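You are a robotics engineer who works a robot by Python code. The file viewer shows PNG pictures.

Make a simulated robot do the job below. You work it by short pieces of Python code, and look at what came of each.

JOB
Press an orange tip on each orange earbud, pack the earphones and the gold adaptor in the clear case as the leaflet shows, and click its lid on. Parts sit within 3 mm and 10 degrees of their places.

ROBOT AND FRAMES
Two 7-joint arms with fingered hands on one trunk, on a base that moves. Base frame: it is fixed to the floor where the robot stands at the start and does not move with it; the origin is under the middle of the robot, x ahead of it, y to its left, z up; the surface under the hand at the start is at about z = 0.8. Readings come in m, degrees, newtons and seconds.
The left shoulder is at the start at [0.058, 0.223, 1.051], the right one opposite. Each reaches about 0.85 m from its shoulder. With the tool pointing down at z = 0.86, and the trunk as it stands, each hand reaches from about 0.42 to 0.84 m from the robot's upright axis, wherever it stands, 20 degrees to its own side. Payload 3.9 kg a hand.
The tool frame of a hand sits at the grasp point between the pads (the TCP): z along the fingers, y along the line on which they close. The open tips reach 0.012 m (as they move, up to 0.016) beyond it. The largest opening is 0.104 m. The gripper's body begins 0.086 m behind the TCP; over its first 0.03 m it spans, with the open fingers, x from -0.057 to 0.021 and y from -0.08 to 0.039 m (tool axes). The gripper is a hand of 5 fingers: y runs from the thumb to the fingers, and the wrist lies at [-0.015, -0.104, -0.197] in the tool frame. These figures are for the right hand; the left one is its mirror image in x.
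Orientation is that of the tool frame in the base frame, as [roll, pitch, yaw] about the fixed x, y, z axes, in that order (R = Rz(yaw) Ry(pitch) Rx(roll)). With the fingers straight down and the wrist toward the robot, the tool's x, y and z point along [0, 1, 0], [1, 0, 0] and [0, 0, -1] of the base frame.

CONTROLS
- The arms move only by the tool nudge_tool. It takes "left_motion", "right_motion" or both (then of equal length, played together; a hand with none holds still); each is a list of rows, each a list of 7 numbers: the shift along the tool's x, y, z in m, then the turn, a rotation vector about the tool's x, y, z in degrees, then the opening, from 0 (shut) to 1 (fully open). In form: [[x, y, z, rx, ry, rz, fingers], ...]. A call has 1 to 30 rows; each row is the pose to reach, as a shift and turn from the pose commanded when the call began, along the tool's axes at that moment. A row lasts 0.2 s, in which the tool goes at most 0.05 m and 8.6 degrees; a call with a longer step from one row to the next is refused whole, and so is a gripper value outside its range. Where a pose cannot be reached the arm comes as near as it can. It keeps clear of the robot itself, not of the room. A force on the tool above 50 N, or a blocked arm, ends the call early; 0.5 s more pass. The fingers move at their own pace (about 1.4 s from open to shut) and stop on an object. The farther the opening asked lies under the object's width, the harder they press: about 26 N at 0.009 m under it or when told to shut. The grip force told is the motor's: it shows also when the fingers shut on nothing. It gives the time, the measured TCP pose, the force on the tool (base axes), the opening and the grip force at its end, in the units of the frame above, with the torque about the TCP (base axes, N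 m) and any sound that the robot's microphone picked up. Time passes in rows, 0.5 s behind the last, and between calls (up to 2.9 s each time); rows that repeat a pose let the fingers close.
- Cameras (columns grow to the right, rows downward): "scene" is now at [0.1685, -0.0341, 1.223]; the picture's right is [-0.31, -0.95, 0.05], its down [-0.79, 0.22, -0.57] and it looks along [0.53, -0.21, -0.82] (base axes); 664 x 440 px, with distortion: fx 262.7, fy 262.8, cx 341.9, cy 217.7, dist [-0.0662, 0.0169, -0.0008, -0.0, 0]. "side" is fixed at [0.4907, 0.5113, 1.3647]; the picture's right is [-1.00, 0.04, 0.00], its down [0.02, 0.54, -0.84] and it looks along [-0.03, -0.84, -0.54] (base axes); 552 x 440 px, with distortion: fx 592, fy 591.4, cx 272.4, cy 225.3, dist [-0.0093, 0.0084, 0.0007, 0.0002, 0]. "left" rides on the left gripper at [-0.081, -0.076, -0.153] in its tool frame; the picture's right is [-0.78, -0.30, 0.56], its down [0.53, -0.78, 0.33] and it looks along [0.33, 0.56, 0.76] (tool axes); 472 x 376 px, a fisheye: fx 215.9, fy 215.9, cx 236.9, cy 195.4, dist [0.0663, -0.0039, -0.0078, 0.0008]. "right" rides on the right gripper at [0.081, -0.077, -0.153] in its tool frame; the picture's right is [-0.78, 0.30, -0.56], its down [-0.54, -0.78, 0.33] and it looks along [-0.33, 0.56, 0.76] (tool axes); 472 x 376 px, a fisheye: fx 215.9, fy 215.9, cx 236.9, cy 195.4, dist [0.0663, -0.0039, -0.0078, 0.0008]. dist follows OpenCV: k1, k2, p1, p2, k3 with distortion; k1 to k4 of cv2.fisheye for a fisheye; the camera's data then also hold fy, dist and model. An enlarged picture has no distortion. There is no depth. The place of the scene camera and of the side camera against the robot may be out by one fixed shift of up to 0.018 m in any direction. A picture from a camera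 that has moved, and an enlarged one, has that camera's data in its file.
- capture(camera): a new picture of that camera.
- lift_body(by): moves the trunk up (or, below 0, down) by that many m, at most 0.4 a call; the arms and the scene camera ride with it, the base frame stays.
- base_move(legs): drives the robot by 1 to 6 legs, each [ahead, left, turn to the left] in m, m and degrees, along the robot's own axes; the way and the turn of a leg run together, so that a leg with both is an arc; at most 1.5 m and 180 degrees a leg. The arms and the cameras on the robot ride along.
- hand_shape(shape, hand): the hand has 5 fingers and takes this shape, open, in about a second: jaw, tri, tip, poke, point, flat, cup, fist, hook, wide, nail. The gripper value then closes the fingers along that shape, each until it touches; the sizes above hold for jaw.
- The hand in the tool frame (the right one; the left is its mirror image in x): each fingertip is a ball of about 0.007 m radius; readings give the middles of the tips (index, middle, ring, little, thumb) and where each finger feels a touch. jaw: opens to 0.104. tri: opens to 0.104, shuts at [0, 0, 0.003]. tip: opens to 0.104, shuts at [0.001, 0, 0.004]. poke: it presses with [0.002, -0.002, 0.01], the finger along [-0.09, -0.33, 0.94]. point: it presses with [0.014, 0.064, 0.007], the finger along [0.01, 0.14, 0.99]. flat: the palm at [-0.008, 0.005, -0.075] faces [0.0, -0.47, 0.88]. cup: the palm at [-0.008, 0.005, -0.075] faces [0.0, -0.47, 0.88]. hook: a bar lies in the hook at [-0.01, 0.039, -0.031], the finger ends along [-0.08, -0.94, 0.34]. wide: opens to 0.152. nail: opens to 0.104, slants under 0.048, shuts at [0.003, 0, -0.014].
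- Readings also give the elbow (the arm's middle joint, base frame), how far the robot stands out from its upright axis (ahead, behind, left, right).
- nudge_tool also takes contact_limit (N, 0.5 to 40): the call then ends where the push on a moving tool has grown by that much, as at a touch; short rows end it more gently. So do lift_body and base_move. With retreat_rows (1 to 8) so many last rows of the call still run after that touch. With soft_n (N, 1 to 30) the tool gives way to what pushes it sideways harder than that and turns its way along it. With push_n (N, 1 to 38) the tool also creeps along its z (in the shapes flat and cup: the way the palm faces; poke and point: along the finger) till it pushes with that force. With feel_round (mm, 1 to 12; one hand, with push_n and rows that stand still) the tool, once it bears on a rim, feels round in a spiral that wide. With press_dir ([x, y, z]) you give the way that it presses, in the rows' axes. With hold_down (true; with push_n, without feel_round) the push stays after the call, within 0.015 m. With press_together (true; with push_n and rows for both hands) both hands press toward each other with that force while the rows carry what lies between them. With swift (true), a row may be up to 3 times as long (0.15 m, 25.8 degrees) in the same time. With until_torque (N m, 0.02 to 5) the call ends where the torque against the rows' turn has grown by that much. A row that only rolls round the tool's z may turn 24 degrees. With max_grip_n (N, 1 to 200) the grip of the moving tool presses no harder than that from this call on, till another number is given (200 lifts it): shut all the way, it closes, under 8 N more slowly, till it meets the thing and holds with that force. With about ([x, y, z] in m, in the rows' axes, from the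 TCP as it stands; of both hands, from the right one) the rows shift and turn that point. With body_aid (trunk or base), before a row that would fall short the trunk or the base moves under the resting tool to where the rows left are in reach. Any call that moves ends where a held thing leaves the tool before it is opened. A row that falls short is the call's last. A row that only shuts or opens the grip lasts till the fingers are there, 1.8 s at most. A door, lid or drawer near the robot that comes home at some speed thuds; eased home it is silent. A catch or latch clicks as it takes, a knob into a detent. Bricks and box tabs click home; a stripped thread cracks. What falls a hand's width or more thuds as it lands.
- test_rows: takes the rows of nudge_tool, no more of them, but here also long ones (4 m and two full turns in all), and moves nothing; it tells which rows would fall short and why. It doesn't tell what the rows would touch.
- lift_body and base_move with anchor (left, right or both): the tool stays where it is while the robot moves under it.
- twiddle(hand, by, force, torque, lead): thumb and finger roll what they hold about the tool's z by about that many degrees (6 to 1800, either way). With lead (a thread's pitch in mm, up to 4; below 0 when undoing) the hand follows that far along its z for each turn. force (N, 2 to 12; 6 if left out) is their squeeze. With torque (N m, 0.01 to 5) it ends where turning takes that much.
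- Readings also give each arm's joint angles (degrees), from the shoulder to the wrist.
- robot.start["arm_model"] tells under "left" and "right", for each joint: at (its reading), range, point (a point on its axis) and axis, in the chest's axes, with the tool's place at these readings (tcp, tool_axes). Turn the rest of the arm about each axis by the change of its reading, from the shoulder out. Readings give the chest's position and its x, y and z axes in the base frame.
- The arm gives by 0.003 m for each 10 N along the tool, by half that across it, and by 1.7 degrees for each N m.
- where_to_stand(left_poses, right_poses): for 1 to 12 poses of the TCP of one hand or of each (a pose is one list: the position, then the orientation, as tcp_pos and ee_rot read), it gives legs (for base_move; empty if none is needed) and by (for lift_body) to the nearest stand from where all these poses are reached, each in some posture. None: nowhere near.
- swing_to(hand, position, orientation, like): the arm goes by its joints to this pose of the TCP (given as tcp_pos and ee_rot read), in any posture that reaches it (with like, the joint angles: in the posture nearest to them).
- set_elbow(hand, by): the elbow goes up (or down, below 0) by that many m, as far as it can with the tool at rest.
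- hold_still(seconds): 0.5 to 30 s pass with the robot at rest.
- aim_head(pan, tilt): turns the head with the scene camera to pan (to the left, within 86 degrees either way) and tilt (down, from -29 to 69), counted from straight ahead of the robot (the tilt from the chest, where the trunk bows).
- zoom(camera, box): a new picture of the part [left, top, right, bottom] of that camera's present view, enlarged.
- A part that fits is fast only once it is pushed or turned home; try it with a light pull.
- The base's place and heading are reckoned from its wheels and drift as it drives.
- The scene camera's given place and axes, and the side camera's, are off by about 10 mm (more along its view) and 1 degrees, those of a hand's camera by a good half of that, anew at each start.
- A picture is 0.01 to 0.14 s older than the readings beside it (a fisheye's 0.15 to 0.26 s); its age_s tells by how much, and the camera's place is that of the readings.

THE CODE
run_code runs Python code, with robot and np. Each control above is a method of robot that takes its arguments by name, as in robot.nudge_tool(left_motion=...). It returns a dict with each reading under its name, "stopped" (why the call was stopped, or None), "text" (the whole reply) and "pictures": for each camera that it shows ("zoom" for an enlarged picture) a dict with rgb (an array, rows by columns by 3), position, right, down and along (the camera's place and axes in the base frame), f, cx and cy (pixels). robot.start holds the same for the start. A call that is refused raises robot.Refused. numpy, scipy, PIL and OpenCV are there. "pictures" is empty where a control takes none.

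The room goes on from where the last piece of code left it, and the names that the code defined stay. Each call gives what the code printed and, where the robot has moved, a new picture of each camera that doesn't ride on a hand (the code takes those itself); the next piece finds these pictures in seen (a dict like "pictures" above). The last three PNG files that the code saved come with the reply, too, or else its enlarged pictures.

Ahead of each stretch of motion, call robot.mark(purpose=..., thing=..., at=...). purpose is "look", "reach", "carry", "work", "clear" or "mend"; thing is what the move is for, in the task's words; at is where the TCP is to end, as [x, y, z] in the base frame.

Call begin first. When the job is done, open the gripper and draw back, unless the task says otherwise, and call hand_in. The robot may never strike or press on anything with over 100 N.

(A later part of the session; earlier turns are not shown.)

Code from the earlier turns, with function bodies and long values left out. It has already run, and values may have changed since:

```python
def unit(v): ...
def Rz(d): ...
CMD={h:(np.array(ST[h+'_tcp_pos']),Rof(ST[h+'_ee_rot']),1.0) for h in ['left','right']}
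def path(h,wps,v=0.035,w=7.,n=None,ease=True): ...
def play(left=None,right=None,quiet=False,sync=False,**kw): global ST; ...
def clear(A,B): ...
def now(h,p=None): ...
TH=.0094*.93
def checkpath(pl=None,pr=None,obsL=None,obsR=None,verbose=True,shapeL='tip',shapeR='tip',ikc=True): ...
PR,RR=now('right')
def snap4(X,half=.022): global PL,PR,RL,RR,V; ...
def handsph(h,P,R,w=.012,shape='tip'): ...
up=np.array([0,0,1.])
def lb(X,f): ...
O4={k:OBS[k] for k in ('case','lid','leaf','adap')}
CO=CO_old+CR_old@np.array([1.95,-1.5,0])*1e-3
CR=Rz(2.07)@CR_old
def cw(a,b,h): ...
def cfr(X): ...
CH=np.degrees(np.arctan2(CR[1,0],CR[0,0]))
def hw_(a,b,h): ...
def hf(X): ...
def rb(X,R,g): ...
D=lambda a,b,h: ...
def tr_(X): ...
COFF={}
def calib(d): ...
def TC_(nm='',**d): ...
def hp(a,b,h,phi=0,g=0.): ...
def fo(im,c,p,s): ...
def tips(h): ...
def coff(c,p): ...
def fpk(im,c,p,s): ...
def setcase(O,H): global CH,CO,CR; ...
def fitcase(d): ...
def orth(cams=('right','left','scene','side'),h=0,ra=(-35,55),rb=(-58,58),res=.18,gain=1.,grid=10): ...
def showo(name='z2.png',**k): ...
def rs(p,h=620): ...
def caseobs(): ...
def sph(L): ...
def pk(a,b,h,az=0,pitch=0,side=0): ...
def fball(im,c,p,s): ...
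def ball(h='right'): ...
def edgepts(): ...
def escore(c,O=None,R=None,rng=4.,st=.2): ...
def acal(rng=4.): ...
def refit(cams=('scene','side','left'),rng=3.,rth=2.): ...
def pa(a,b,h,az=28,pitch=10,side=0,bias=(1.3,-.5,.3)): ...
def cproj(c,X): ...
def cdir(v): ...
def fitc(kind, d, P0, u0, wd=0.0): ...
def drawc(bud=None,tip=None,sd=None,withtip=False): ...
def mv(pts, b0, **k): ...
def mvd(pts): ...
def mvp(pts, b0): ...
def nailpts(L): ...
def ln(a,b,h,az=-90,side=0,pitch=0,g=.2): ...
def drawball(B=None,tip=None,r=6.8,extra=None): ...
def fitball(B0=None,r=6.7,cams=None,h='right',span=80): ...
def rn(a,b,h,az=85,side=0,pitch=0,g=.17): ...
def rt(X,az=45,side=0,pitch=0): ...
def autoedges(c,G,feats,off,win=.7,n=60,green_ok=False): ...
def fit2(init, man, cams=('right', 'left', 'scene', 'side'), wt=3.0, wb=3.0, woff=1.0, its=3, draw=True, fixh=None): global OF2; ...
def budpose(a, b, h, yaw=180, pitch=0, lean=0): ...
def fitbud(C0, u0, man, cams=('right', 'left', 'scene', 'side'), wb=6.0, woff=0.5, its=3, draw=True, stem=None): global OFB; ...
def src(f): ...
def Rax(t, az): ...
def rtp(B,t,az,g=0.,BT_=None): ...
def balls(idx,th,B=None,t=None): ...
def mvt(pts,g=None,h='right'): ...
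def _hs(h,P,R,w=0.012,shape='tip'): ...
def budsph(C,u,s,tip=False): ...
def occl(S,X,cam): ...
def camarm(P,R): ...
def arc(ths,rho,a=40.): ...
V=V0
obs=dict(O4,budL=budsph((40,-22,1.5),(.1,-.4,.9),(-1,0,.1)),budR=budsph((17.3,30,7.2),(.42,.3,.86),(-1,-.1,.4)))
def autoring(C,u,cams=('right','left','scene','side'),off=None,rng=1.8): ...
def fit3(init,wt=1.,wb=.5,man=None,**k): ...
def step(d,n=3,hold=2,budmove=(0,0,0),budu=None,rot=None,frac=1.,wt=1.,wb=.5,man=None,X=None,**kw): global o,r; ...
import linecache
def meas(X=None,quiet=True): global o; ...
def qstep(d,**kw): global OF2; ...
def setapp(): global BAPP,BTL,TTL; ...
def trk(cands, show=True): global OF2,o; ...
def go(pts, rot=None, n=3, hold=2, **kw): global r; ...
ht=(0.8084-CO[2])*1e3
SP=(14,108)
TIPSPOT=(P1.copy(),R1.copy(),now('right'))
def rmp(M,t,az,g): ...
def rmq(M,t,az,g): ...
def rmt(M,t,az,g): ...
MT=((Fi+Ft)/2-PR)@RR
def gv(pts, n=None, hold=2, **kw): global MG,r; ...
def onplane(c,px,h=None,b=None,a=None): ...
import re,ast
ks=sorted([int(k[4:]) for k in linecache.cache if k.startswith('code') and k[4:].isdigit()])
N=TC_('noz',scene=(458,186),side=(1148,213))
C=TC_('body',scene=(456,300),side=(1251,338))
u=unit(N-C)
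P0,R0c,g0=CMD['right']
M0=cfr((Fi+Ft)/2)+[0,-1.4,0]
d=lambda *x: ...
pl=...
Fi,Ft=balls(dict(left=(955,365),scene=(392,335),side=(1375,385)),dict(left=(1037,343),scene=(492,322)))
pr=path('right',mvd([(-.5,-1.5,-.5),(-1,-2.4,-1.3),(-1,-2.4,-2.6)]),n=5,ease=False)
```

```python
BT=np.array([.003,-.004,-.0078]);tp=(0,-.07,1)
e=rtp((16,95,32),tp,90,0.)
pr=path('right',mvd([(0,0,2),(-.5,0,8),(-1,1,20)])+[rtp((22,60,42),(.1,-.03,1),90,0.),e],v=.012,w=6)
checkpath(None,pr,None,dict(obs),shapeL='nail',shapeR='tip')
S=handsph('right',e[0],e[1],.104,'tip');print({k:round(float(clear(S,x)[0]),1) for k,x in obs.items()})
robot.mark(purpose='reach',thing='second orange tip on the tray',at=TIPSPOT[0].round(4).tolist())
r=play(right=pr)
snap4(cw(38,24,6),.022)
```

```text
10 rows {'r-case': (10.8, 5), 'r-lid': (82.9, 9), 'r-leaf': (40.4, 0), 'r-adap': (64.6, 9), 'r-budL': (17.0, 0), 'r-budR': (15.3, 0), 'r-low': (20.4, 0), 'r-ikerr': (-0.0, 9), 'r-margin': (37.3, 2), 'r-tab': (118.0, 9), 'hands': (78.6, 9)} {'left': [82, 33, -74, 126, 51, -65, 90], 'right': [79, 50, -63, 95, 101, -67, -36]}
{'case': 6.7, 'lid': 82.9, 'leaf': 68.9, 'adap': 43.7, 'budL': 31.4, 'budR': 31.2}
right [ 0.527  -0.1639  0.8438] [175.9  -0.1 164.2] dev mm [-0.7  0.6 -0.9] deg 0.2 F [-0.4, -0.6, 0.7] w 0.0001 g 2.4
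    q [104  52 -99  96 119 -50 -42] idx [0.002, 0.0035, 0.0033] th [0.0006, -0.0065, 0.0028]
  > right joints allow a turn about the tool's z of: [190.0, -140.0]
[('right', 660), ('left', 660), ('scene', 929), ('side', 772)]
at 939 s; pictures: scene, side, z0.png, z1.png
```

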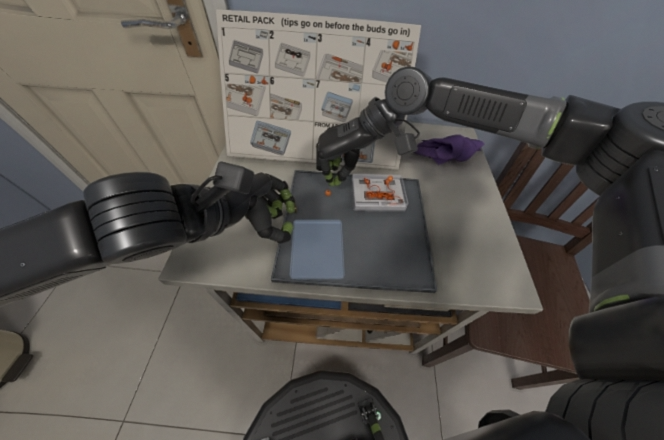

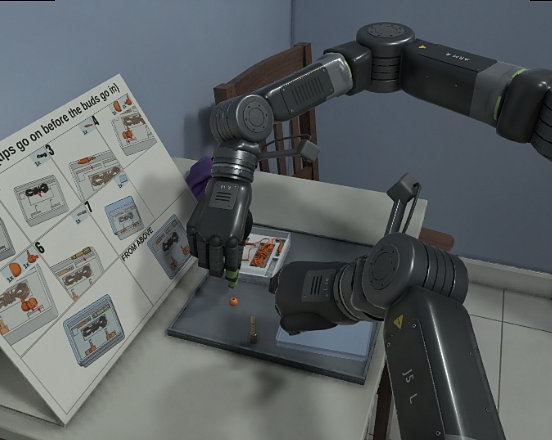

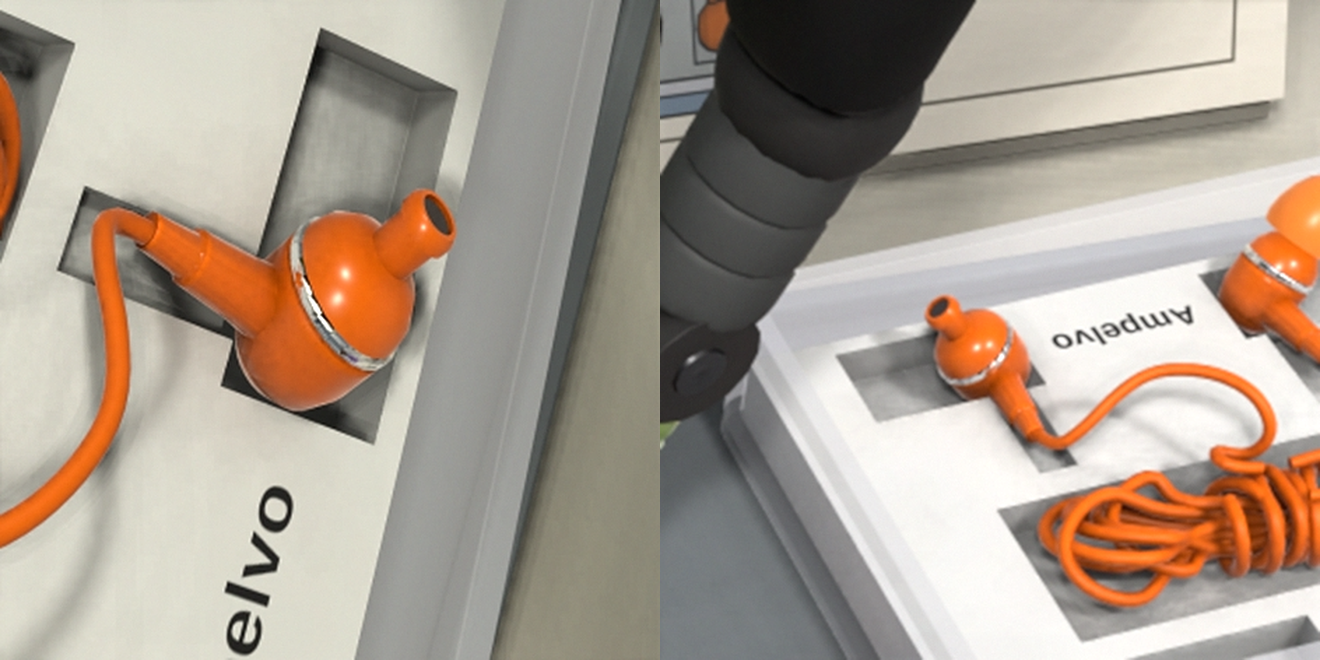

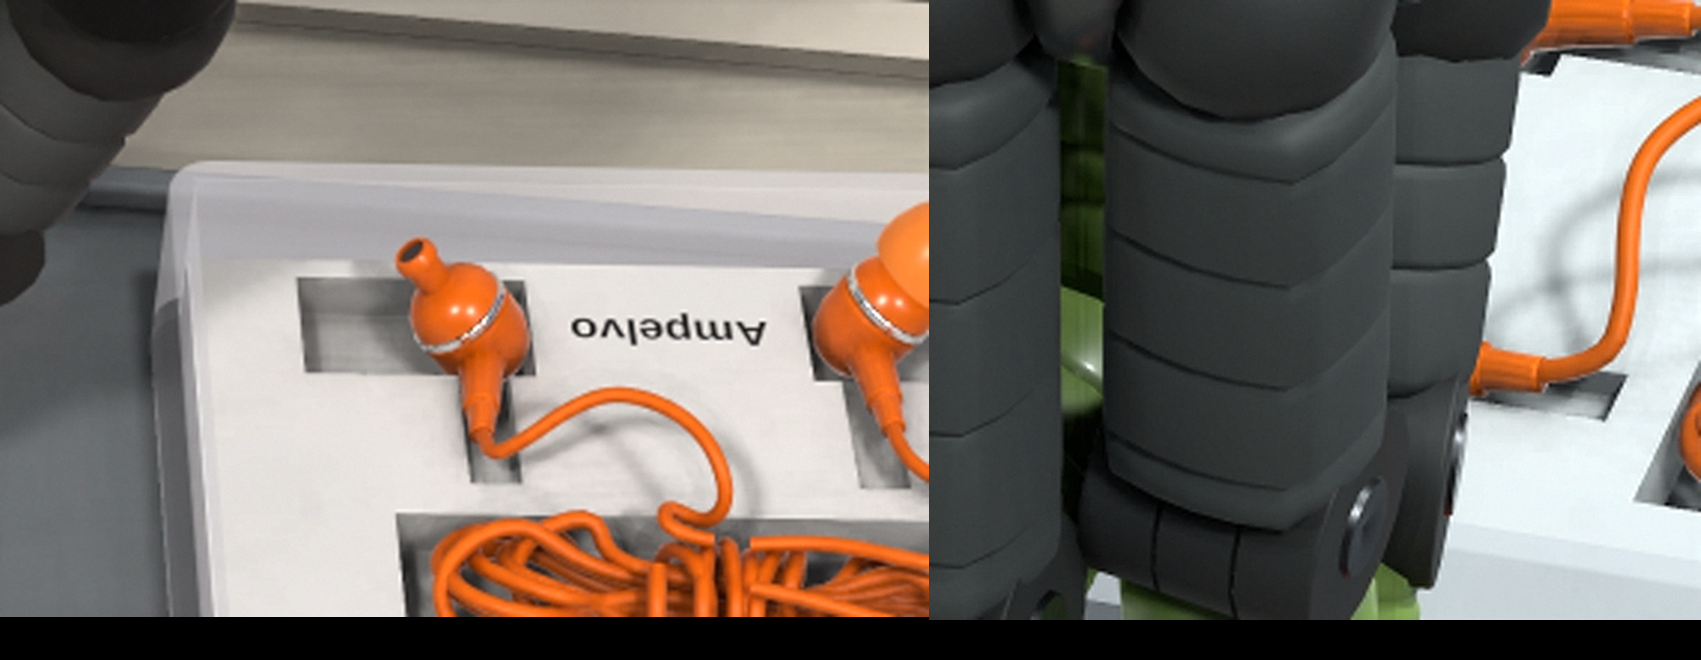

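```python
N=TC_('noz',right=(436,212),left=(938,308),scene=(412,252))
C=TC_('body',right=(325,311),left=(981,354),scene=(469,319));uR=unit(N-C)@CR;CRr=cfr(C);print(uR.round(2))
ST=robot.hand_shape(shape='nail',hand='right');CMD['right']=(e[0],e[1],1.)
Pq,Rq,_=TIPSPOT
pr=path('right',[(Pq+up*.034+CR@np.array([1,-5,0])*1e-3,Rq,.35),(Pq+up*.013+CR@np.array([0,-1.5,0])*1e-3,Rq,.15)],n=8)
checkpath(None,pr,None,dict(obs),shapeL='nail',shapeR='nail')
r=play(right=pr+[pr[-1]]*2,max_grip_n=5)
snap4(cw(*SP,ht+10),.026)
```

```text
noz [42.7 29.1  9. ] [ 0.4  0.1  0.4  0.2 -0.3  0.1]
body [41.  21.5  0.2] [ 0.7 -0.   0.4  0.4 -0.   0.4]
[0.14 0.64 0.75]
8 rows {'r-case': (7.1, 6), 'r-lid': (74.7, 7), 'r-leaf': (57.1, 7), 'r-adap': (37.2, 7), 'r-budL': (27.7, 0), 'r-budR': (28.2, 0), 'r-low': (11.2, 7), 'r-ikerr': (-0.0, 7), 'r-margin': (48.0, 5), 'r-tab': (107.0, 7), 'hands': (65.1, 0)} {'left': [82, 33, -74, 126, 51, -65, 90], 'right': [76, 48, -65, 96, 96, -63, -35]}
right [ 0.5289 -0.1518  0.8126] [177.3   1.5 164.1] dev mm [-1.   0.1 -1. ] deg 0.3 F [0.5, 0.2, 0.2] w 0.0188 g 2.0
    q [ 102   50 -101   96  114  -46  -40] idx [0.0034, 0.0145, -0.0146] th [0.0022, -0.0178, -0.0154]
  > left_mean force: [0.13, -0.27, -0.04]
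  > right_mean force: [-0.28, -0.46, -0.24]
  > right joints allow a turn about the tool's z of: [20.0, -150.0]
[('right', 660), ('left', 660), ('scene', 929), ('side', 772)]
at 944 s; pictures: scene, side, z0.png, z1.png
```

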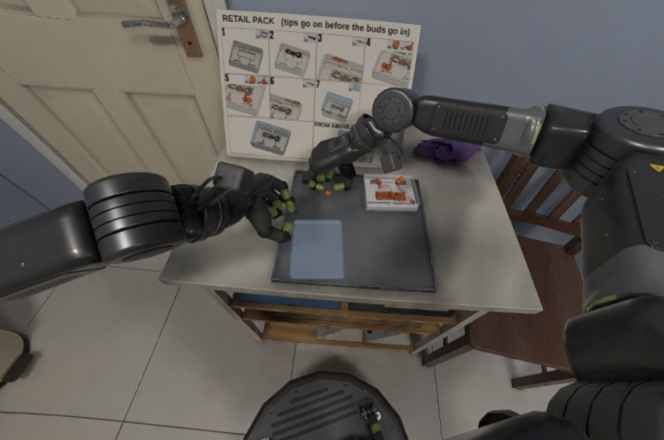

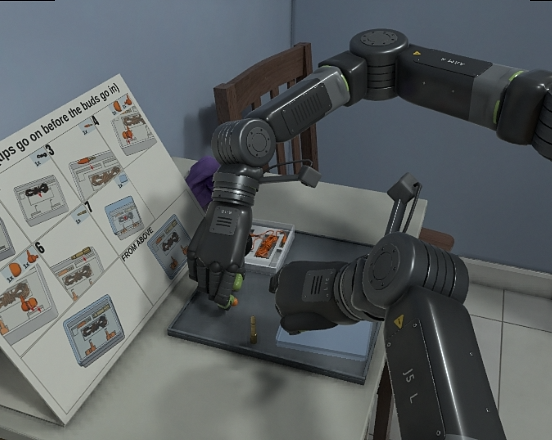

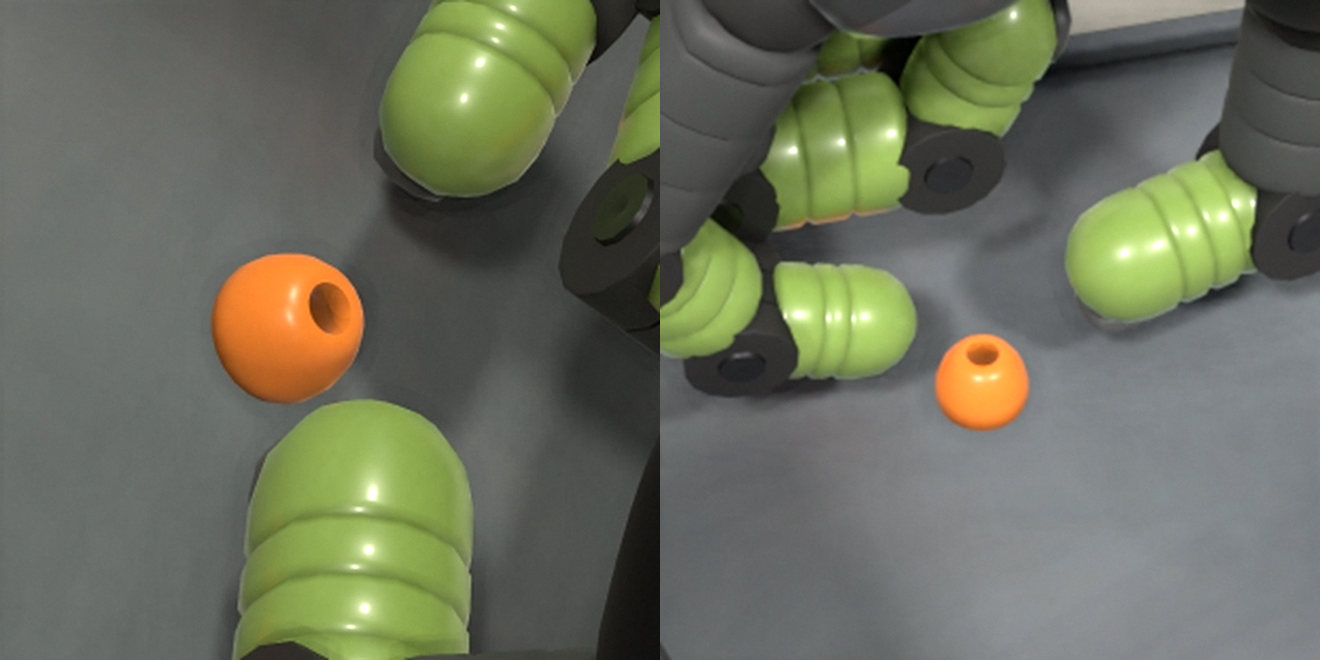

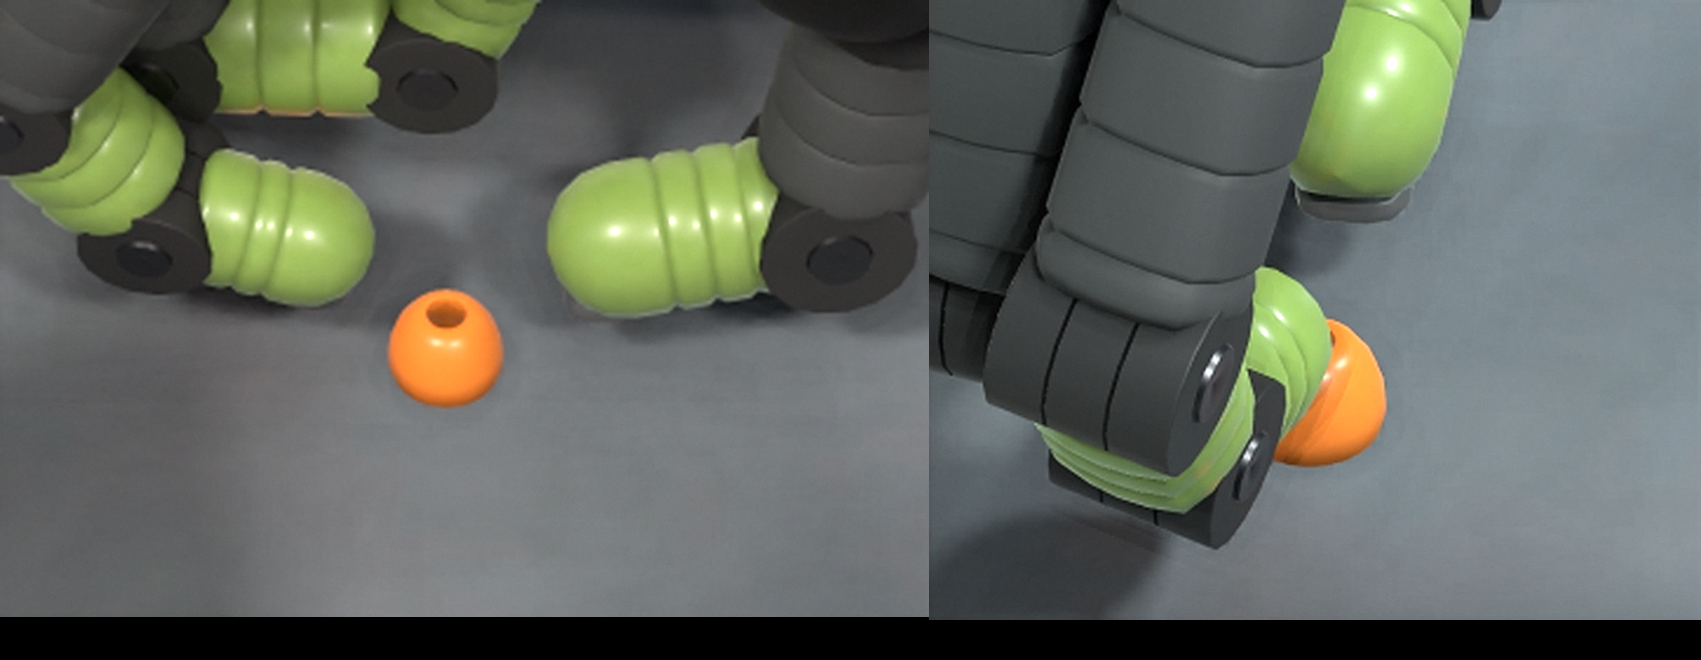

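```python
TIPV=dict(V);TIPCOFF=dict(COFF)
H=TC_('hole',right=(329,308),left=(982,353),scene=(446,314));Bt=H-up*TH
Fi,Ft=balls(dict(right=(466,113),left=(860,321),scene=(307,237),side=(1265,337)),dict(right=(360,505),left=(1126,260),scene=(622,240),side=(1372,130)),Bt,up)
TIPD=(Bt-(Fi+Ft)/2);print(TIPD@CR*1e3)
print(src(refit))
snap4(cw(5,-22,0),.07)
```

```text
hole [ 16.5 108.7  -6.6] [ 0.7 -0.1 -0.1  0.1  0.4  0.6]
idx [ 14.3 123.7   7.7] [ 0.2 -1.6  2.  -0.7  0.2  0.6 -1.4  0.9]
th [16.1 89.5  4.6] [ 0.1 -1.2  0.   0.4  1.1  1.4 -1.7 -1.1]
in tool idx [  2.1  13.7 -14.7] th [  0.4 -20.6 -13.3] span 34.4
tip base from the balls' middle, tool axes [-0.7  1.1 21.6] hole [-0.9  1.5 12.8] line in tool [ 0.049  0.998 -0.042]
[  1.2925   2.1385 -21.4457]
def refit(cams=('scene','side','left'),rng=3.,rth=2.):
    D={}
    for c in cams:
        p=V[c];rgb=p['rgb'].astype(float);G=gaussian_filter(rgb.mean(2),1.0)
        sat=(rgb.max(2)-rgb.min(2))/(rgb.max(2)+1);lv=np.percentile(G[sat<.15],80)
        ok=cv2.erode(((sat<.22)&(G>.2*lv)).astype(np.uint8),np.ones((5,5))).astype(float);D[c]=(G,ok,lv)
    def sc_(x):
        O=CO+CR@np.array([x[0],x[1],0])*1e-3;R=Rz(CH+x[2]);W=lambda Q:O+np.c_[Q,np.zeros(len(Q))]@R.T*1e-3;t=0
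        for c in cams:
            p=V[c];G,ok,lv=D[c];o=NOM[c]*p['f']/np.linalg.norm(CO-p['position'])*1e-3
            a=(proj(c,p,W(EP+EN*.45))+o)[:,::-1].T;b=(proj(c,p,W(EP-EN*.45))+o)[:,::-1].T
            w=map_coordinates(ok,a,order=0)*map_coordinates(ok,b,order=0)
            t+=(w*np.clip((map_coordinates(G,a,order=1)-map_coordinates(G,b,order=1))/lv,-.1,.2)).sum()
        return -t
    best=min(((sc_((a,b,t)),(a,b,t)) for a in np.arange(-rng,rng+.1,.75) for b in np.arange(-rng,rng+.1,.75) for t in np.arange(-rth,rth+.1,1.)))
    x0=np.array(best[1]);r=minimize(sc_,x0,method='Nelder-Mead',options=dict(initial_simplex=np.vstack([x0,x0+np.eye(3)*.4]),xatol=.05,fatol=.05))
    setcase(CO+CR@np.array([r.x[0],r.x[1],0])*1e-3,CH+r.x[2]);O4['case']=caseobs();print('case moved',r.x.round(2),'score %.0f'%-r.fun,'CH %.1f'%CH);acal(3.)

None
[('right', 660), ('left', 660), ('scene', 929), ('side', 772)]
at 944 s; pictures: z0.png, z1.png
```

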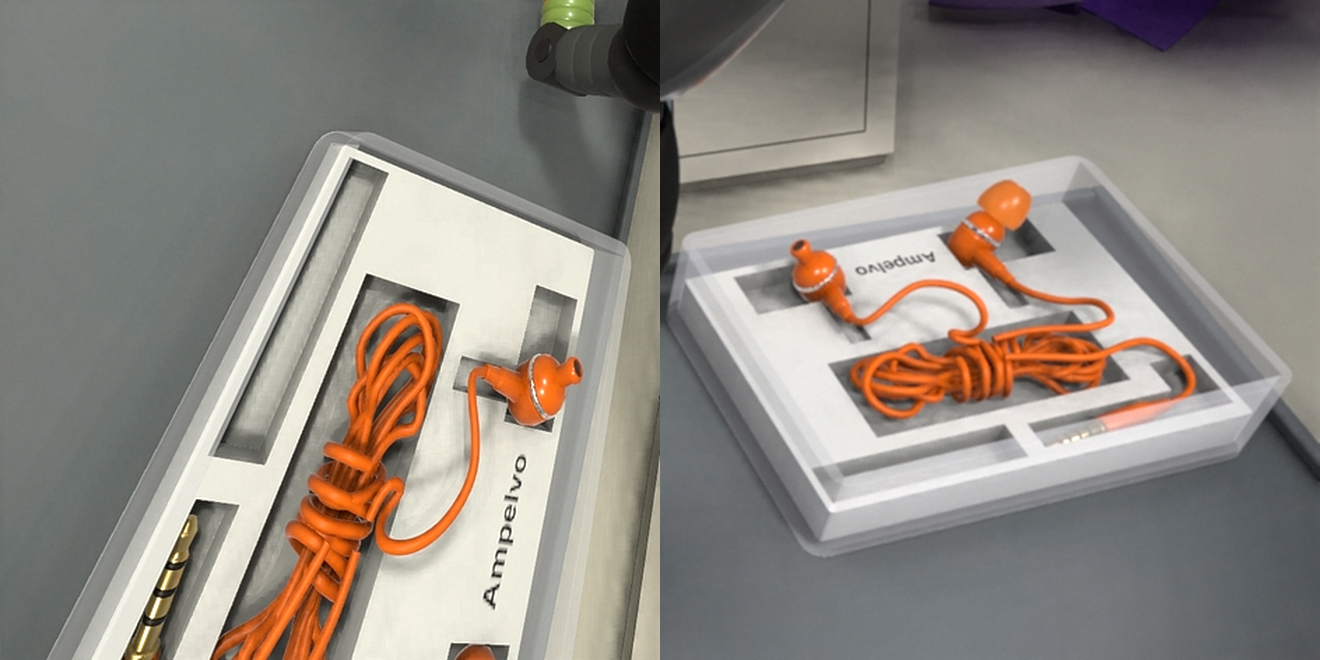

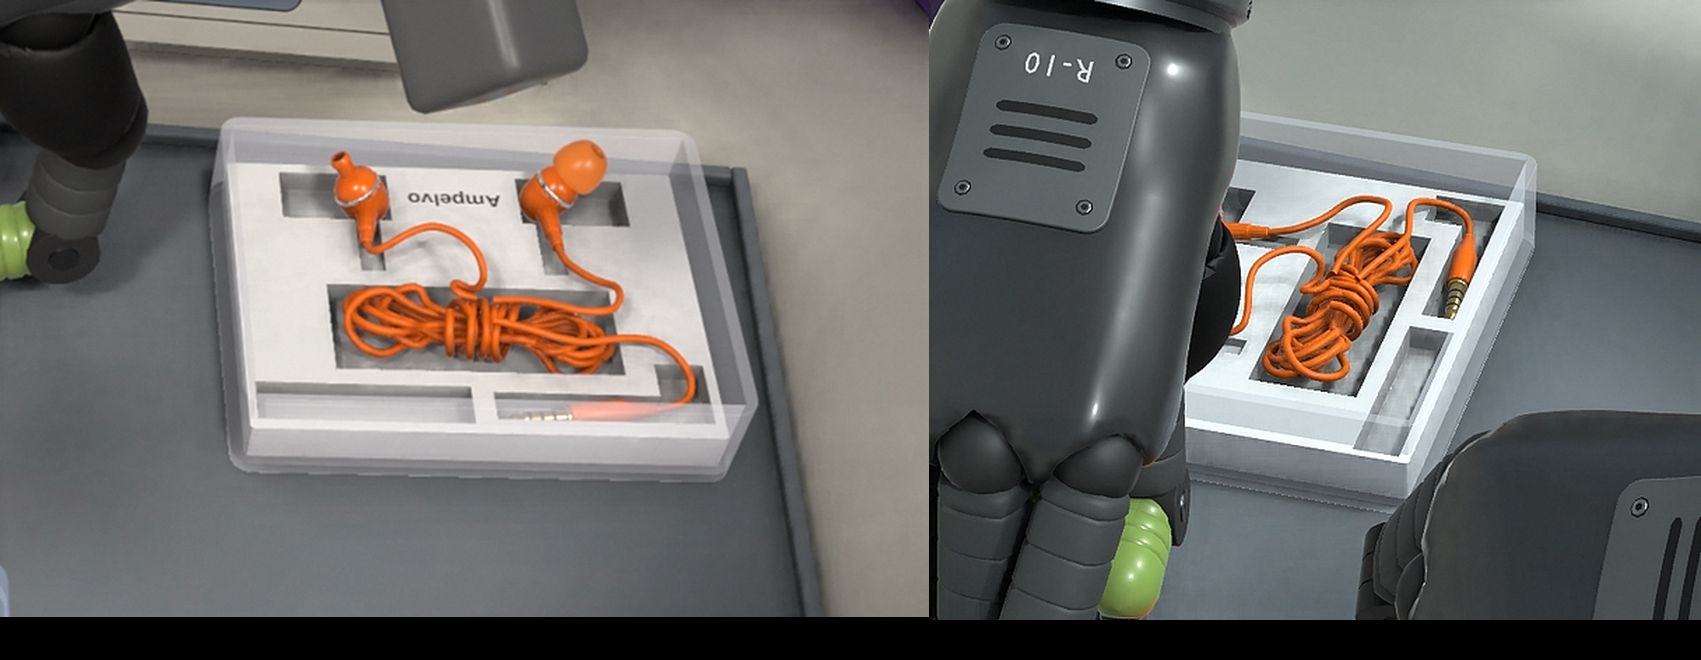

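```python
COold,CHold=CO.copy(),CH
X1=TC_('hank pocket near-left',right=(368,274),left=(876,436),scene=(336,369))
X2=TC_('hank pocket far-left',right=(461,301),left=(829,366),scene=(328,285))
X3=TC_('hank pocket near-right',left=(1129,378),scene=(624,376))
d=(X3-X1);ang=np.degrees(np.arctan2(d[1],d[0]))+90;print(ang)
Rn=Rz(ang);O=X1-Rn@np.array([-.0123,.0324,0]);O[2]=CO[2];setcase(O,ang);refit(cams=('scene','left'));refit(cams=('scene','left','side'))
print('moved',((CO-COold)*1e3).round(1),CH-CHold)
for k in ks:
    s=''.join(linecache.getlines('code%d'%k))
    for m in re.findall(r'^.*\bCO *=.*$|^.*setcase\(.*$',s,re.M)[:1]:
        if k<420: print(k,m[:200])
from PIL import Image
a=Image.fromarray(robot.start['pictures']['scene']['rgb']);b=Image.fromarray(seen['scene']['rgb'])
print(robot.start['pictures']['scene']['position'],seen['scene']['position'])
a=Image.fromarray(robot.start['pictures']['side']['rgb']).crop((150,190,400,400)).resize((750,630));b=Image.fromarray(seen['side']['rgb']).crop((150,190,400,400)).resize((750,630))
W=Image.new('RGB',(1500,630));W.paste(a,(0,0));W.paste(b,(750,0));W.save('w.png')
```

```text
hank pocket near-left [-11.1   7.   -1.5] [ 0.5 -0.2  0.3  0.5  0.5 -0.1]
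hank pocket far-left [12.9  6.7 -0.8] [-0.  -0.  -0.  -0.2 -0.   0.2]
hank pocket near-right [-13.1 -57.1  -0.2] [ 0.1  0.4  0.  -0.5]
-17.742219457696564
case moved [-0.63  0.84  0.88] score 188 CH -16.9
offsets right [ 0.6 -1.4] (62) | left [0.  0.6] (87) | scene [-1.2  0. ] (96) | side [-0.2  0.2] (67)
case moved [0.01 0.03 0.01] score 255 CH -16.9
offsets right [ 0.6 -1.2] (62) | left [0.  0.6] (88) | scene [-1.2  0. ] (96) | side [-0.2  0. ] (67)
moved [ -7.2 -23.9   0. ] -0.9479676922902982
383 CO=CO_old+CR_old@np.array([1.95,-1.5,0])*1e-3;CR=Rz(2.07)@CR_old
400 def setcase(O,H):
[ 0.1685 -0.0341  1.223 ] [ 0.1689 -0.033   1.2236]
at 944 s; pictures: w.png
```

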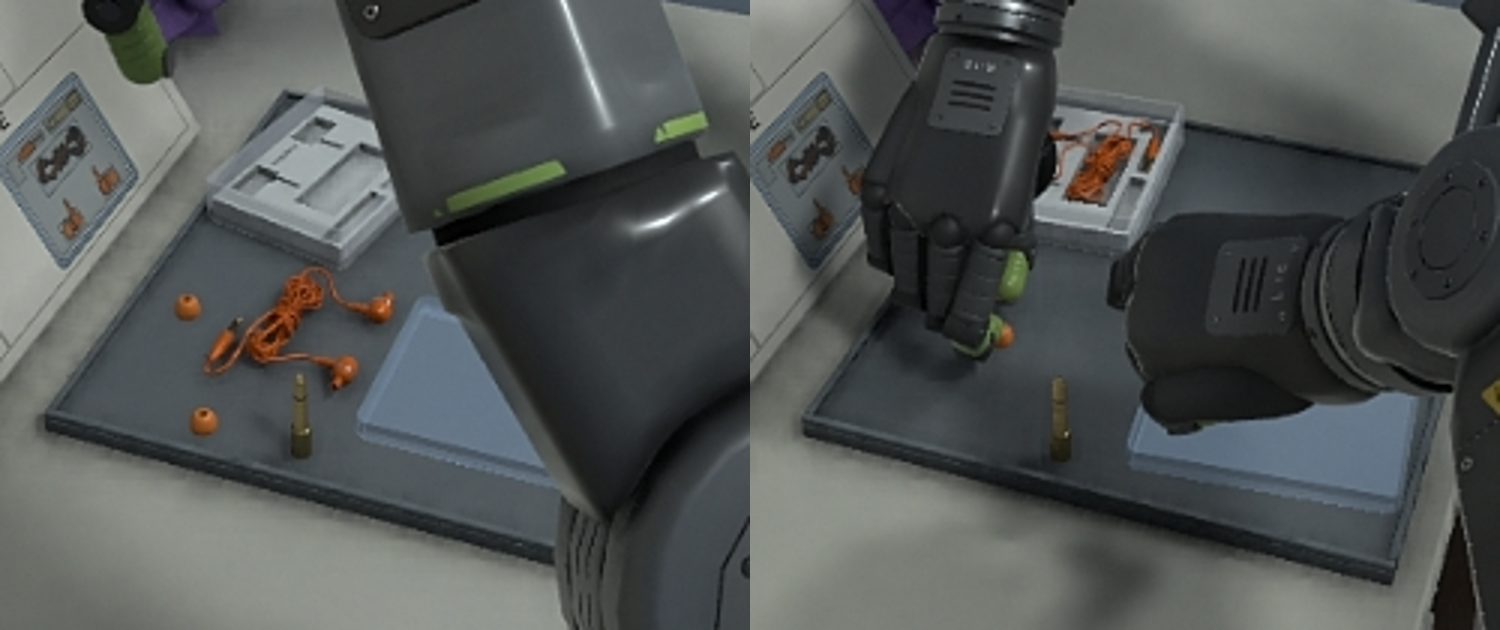

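```python
obs['case']=O4['case']
obs['budL']=budsph(cw(40.3,-23,1),cdir((.1,-.5,.86)),cdir((-1,-.1,.1)),True)
obs['budR']=budsph(cw(40.5,21.8,.3),cdir((.14,.6,.78)),cdir((-1,0,.1)),False)
P0,R0c,g0=CMD['right']
pr=path('right',[(P0+CR@np.array([0,1.2,-4])*1e-3,R0c,.15),(P0+CR@np.array([0,1.7,-11])*1e-3,R0c,.15)],v=.003)
r=play(right=pr+[pr[-1]]*2,contact_limit=2.2)
TS=cfr(PR+RR@np.array([.002,-.003,-.008]));snap4(cw(*TS)+up*.004,.024)
```

```text
right [ 0.5295 -0.1509  0.8002] [177.3   1.5 164.1] dev mm [0. 0. 0.] deg 0.0 F [-0.9, -1.3, 2.7] w 0.0163 g 0.0
    q [ 100   50 -101   95  113  -46  -40] idx [0.003, 0.0156, -0.0147] th [0.0018, -0.0164, -0.015]
  > left_mean force: [0.52, -0.51, 0.38]
  > right_mean force: [0.24, -0.01, 0.88]
  > right_touch: [-, -, -, -, [0.003, -0.0163, -0.0068]]
  > right joints allow a turn about the tool's z of: [20.0, -140.0]
  > stopped in row 7 (right hand): the force on the tool changed by as much as was asked; the commanded pose now lies on the row's line, as far along as the tool got
STOPPED stopped in row 7 (right hand): the force on the tool changed by as much as was asked; the commanded pose now lies on the row's line, as far along as the tool got
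[('right', 660), ('left', 660), ('scene', 929), ('side', 772)]
at 946 s; pictures: scene, side, z0.png, z1.png
```

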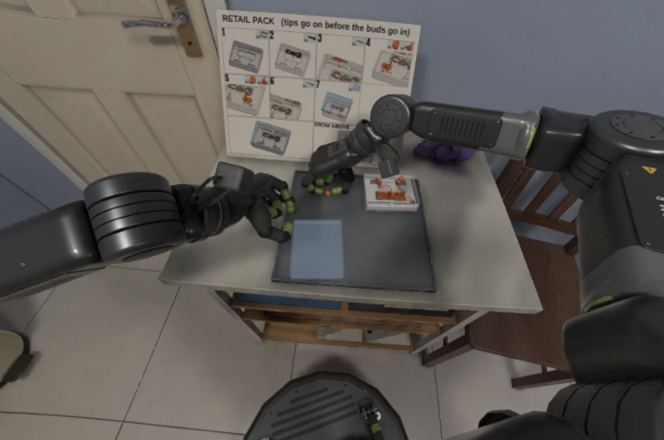

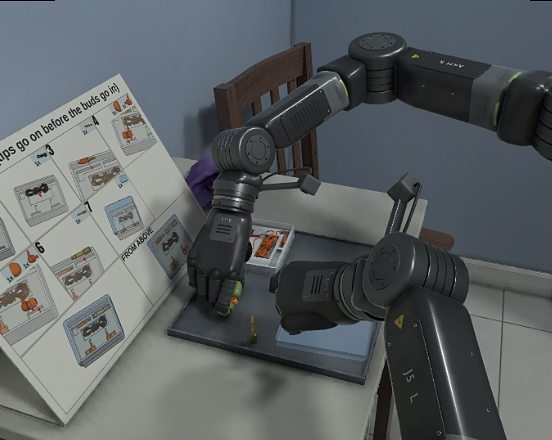

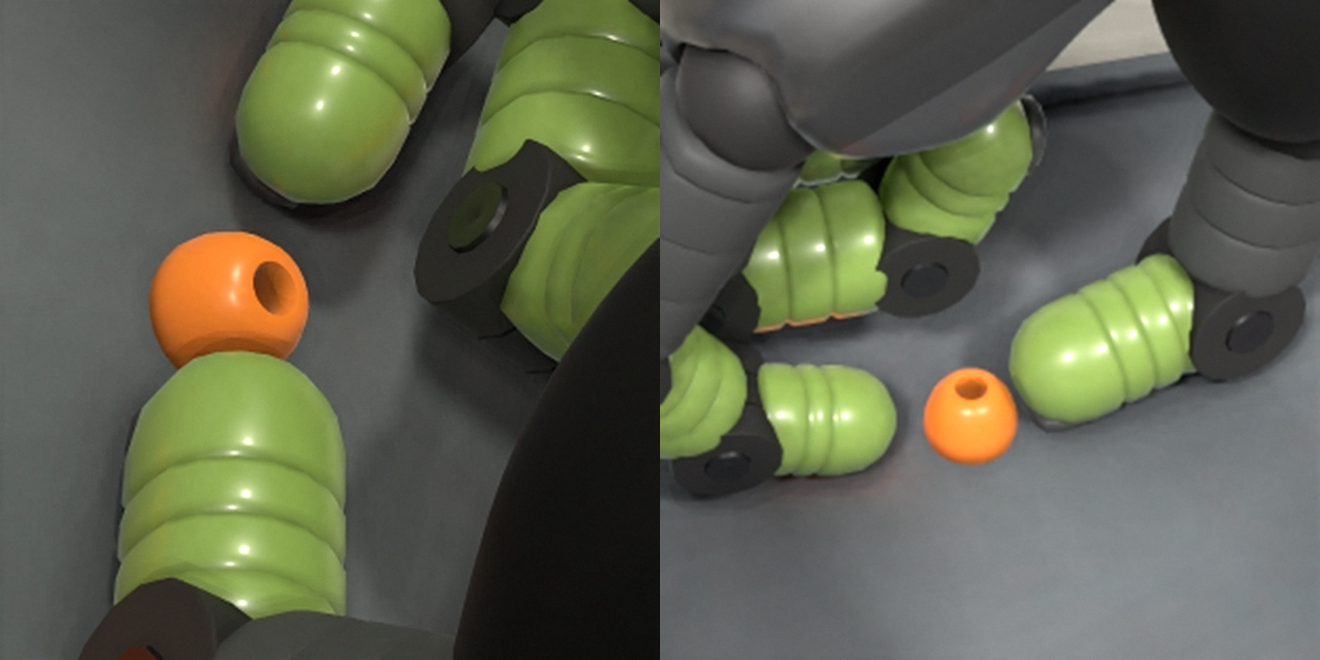

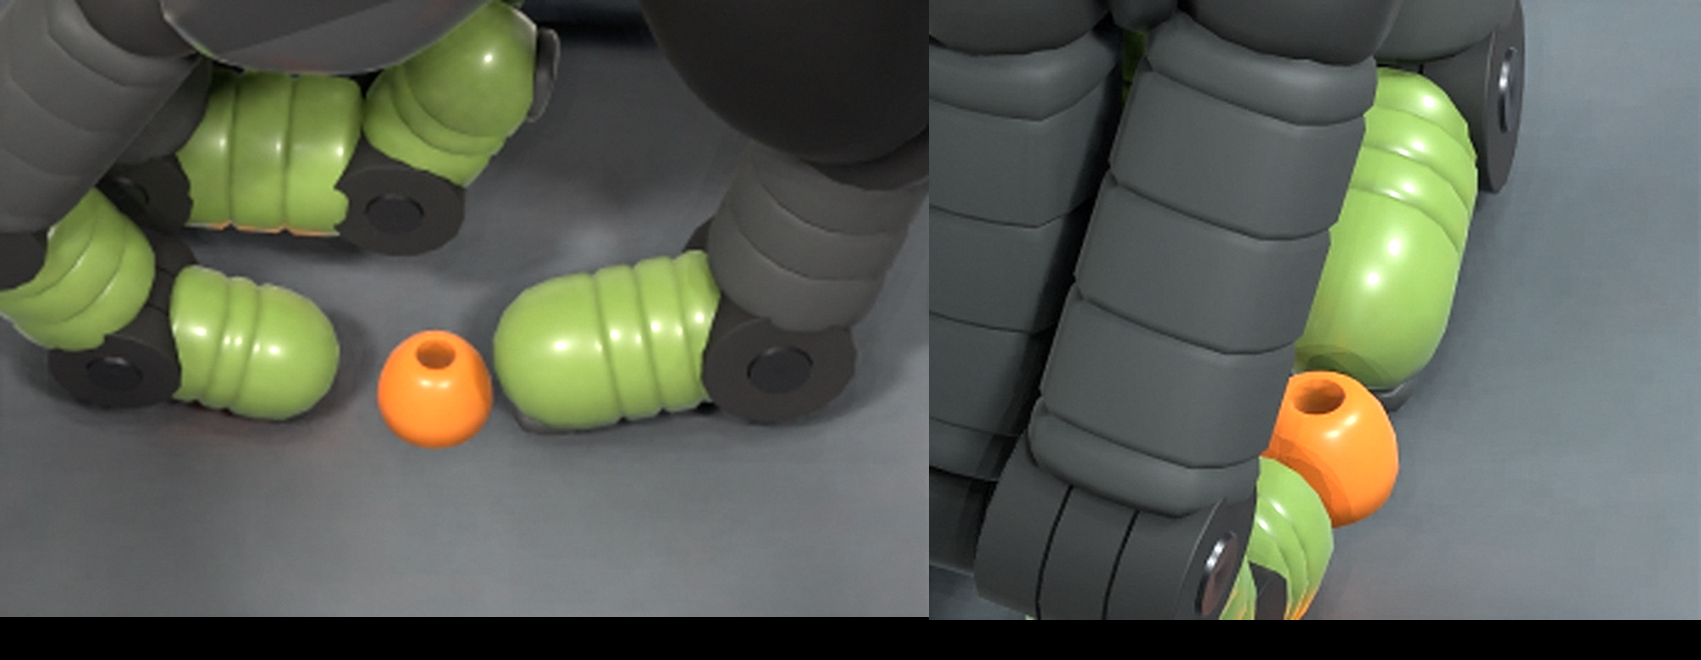

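```python
H=TC_('hole',right=(272,288),left=(970,388),scene=(435,353),side=(1320,397));Bt=H-up*TH
Fi,Ft=balls(dict(right=(322,120),left=(842,419),scene=(275,353),side=(1255,535)),dict(right=(236,458),left=(1068,365),scene=(570,353),side=(1362,310)),Bt,up)
P0,R0c,g0=CMD['right']
r=play(right=[(P0,R0c,g0)]+[(P0,R0c,0.)]*7,push_n=2.2,max_grip_n=5,sync=True)
P0,R0c,_=CMD['right'];CMD['right']=(P0,R0c,0.)
snap4(cw(*TS)+up*.004,.022)
```

```text
hole [ 11.7 134.9  -2.6] [-0.4  0.2  0.1 -0.5 -0.6  0.3 -0.  -0.2]
idx [ 11.6 151.9  -2.8] [-0.6 -0.1  0.3 -0.6 -0.5  0.2 -0.3 -0.1]
th [ 13.2 121.   -4.3] [-0.9  0.4 -0.  -0.4 -1.2  0.5 -0.5 -1. ]
in tool idx [  2.8  14.1 -15. ] th [  1.7 -16.7 -15.1] span 30.9
tip base from the balls' middle, tool axes [ 1.  -1.9  7.7] hole [ 0.8 -1.5 -1.1] line in tool [0.035 0.999 0.001]
right [ 0.5296 -0.1506  0.8003] [177.3   1.5 164.1] dev mm [0. 0. 0.] deg 0.0 F [0.4, 1.0, 2.2] w 0.0058 g 5.1
    q [ 100   50 -101   95  113  -46  -41] idx [0.0043, 0.0093, -0.013] th [0.0032, -0.0114, -0.0159]
  > left_mean force: [0.08, -0.03, -0.09]
  > right_mean force: [0.36, 0.33, 1.96]
  > right_touch: [[0.004, 0.0038, -0.0096], -, -, -, [0.0024, -0.0066, -0.0095]]
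  > right joints allow a turn about the tool's z of: [20.0, -140.0]
[('right', 660), ('left', 660), ('scene', 929), ('side', 772)]
at 948 s; pictures: scene, side, z0.png, z1.png
```

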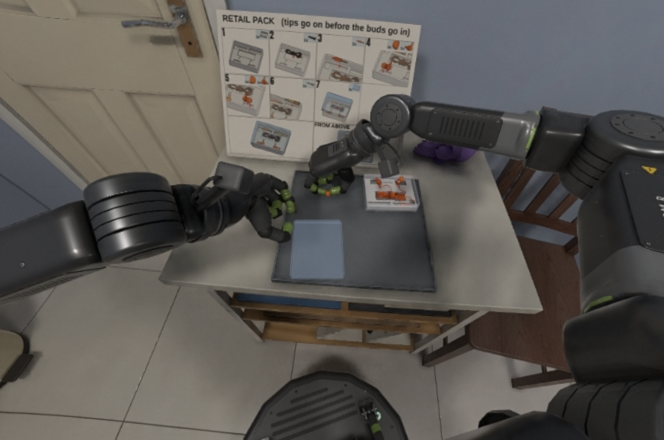

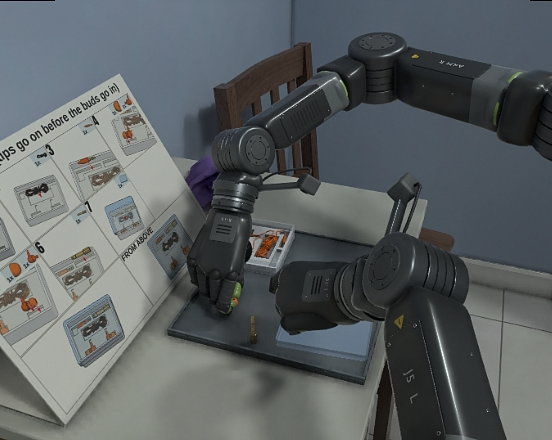

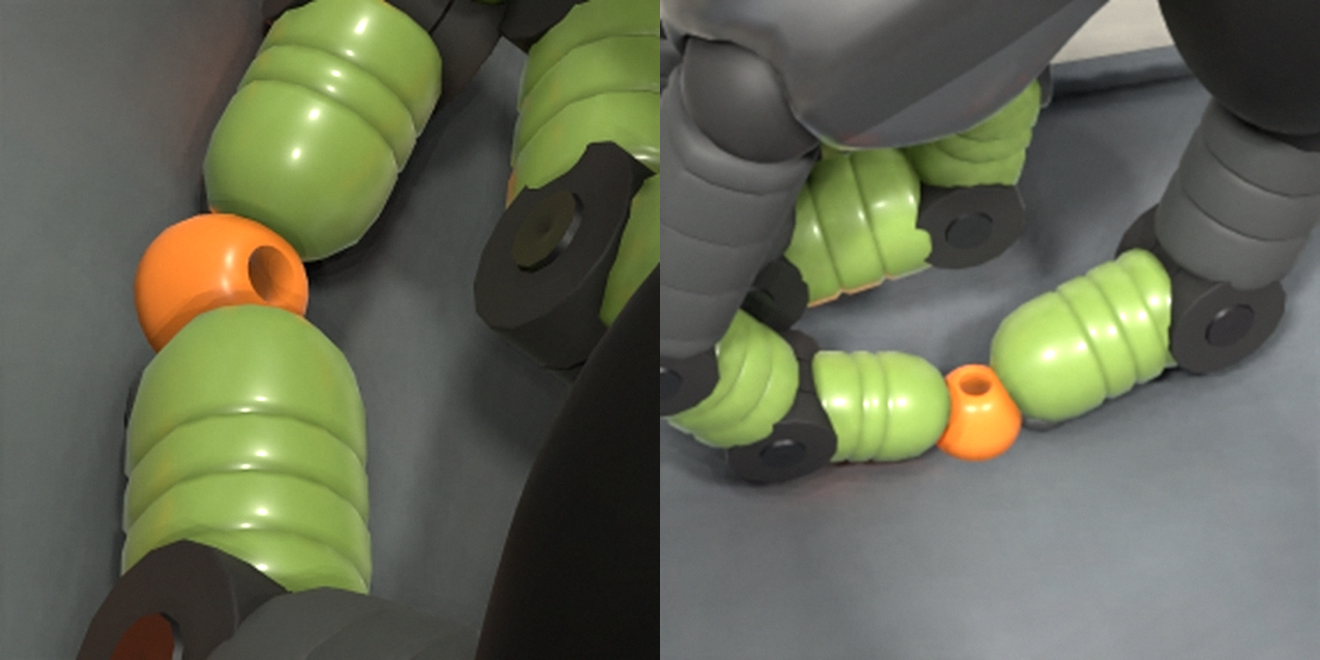

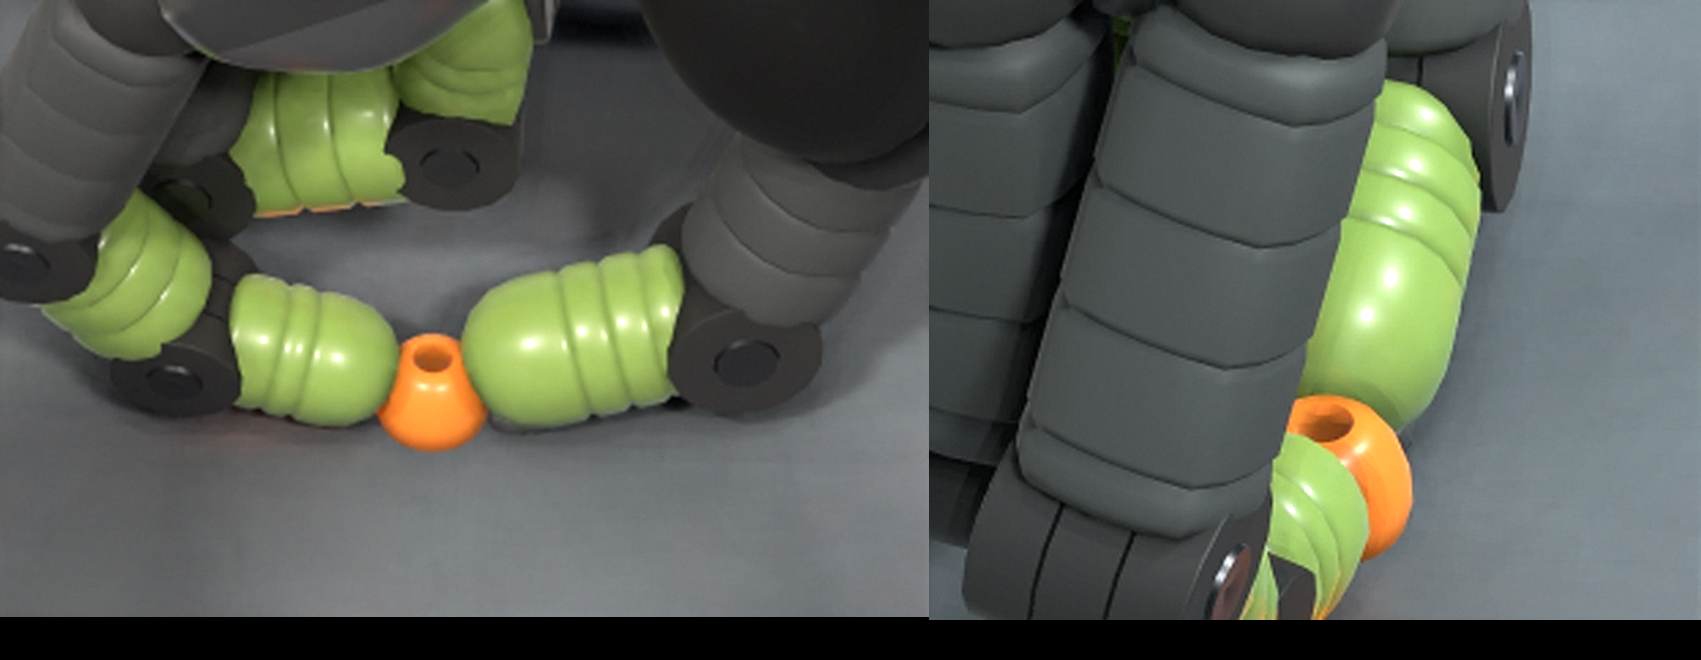

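```python
H=TC_('hole',right=(271,274),left=(973,384),scene=(432,358),side=(1326,424))
Pk,Rk=now('right');BT=(H-up*TH-Pk)@Rk;print(BT,up@Rk)
snap4(cw(38,24,6),.02)
```

```text
hole [ 11.2 135.5  -2.6] [-0.5  0.2  0.1 -0.3 -0.7  0.2 -0.1 -0.3]
[ 0.0037 -0.0029 -0.0072] [-0.0274  0.0497 -0.9984]
[('right', 660), ('left', 660), ('scene', 929), ('side', 772)]
at 948 s; pictures: z0.png, z1.png
```

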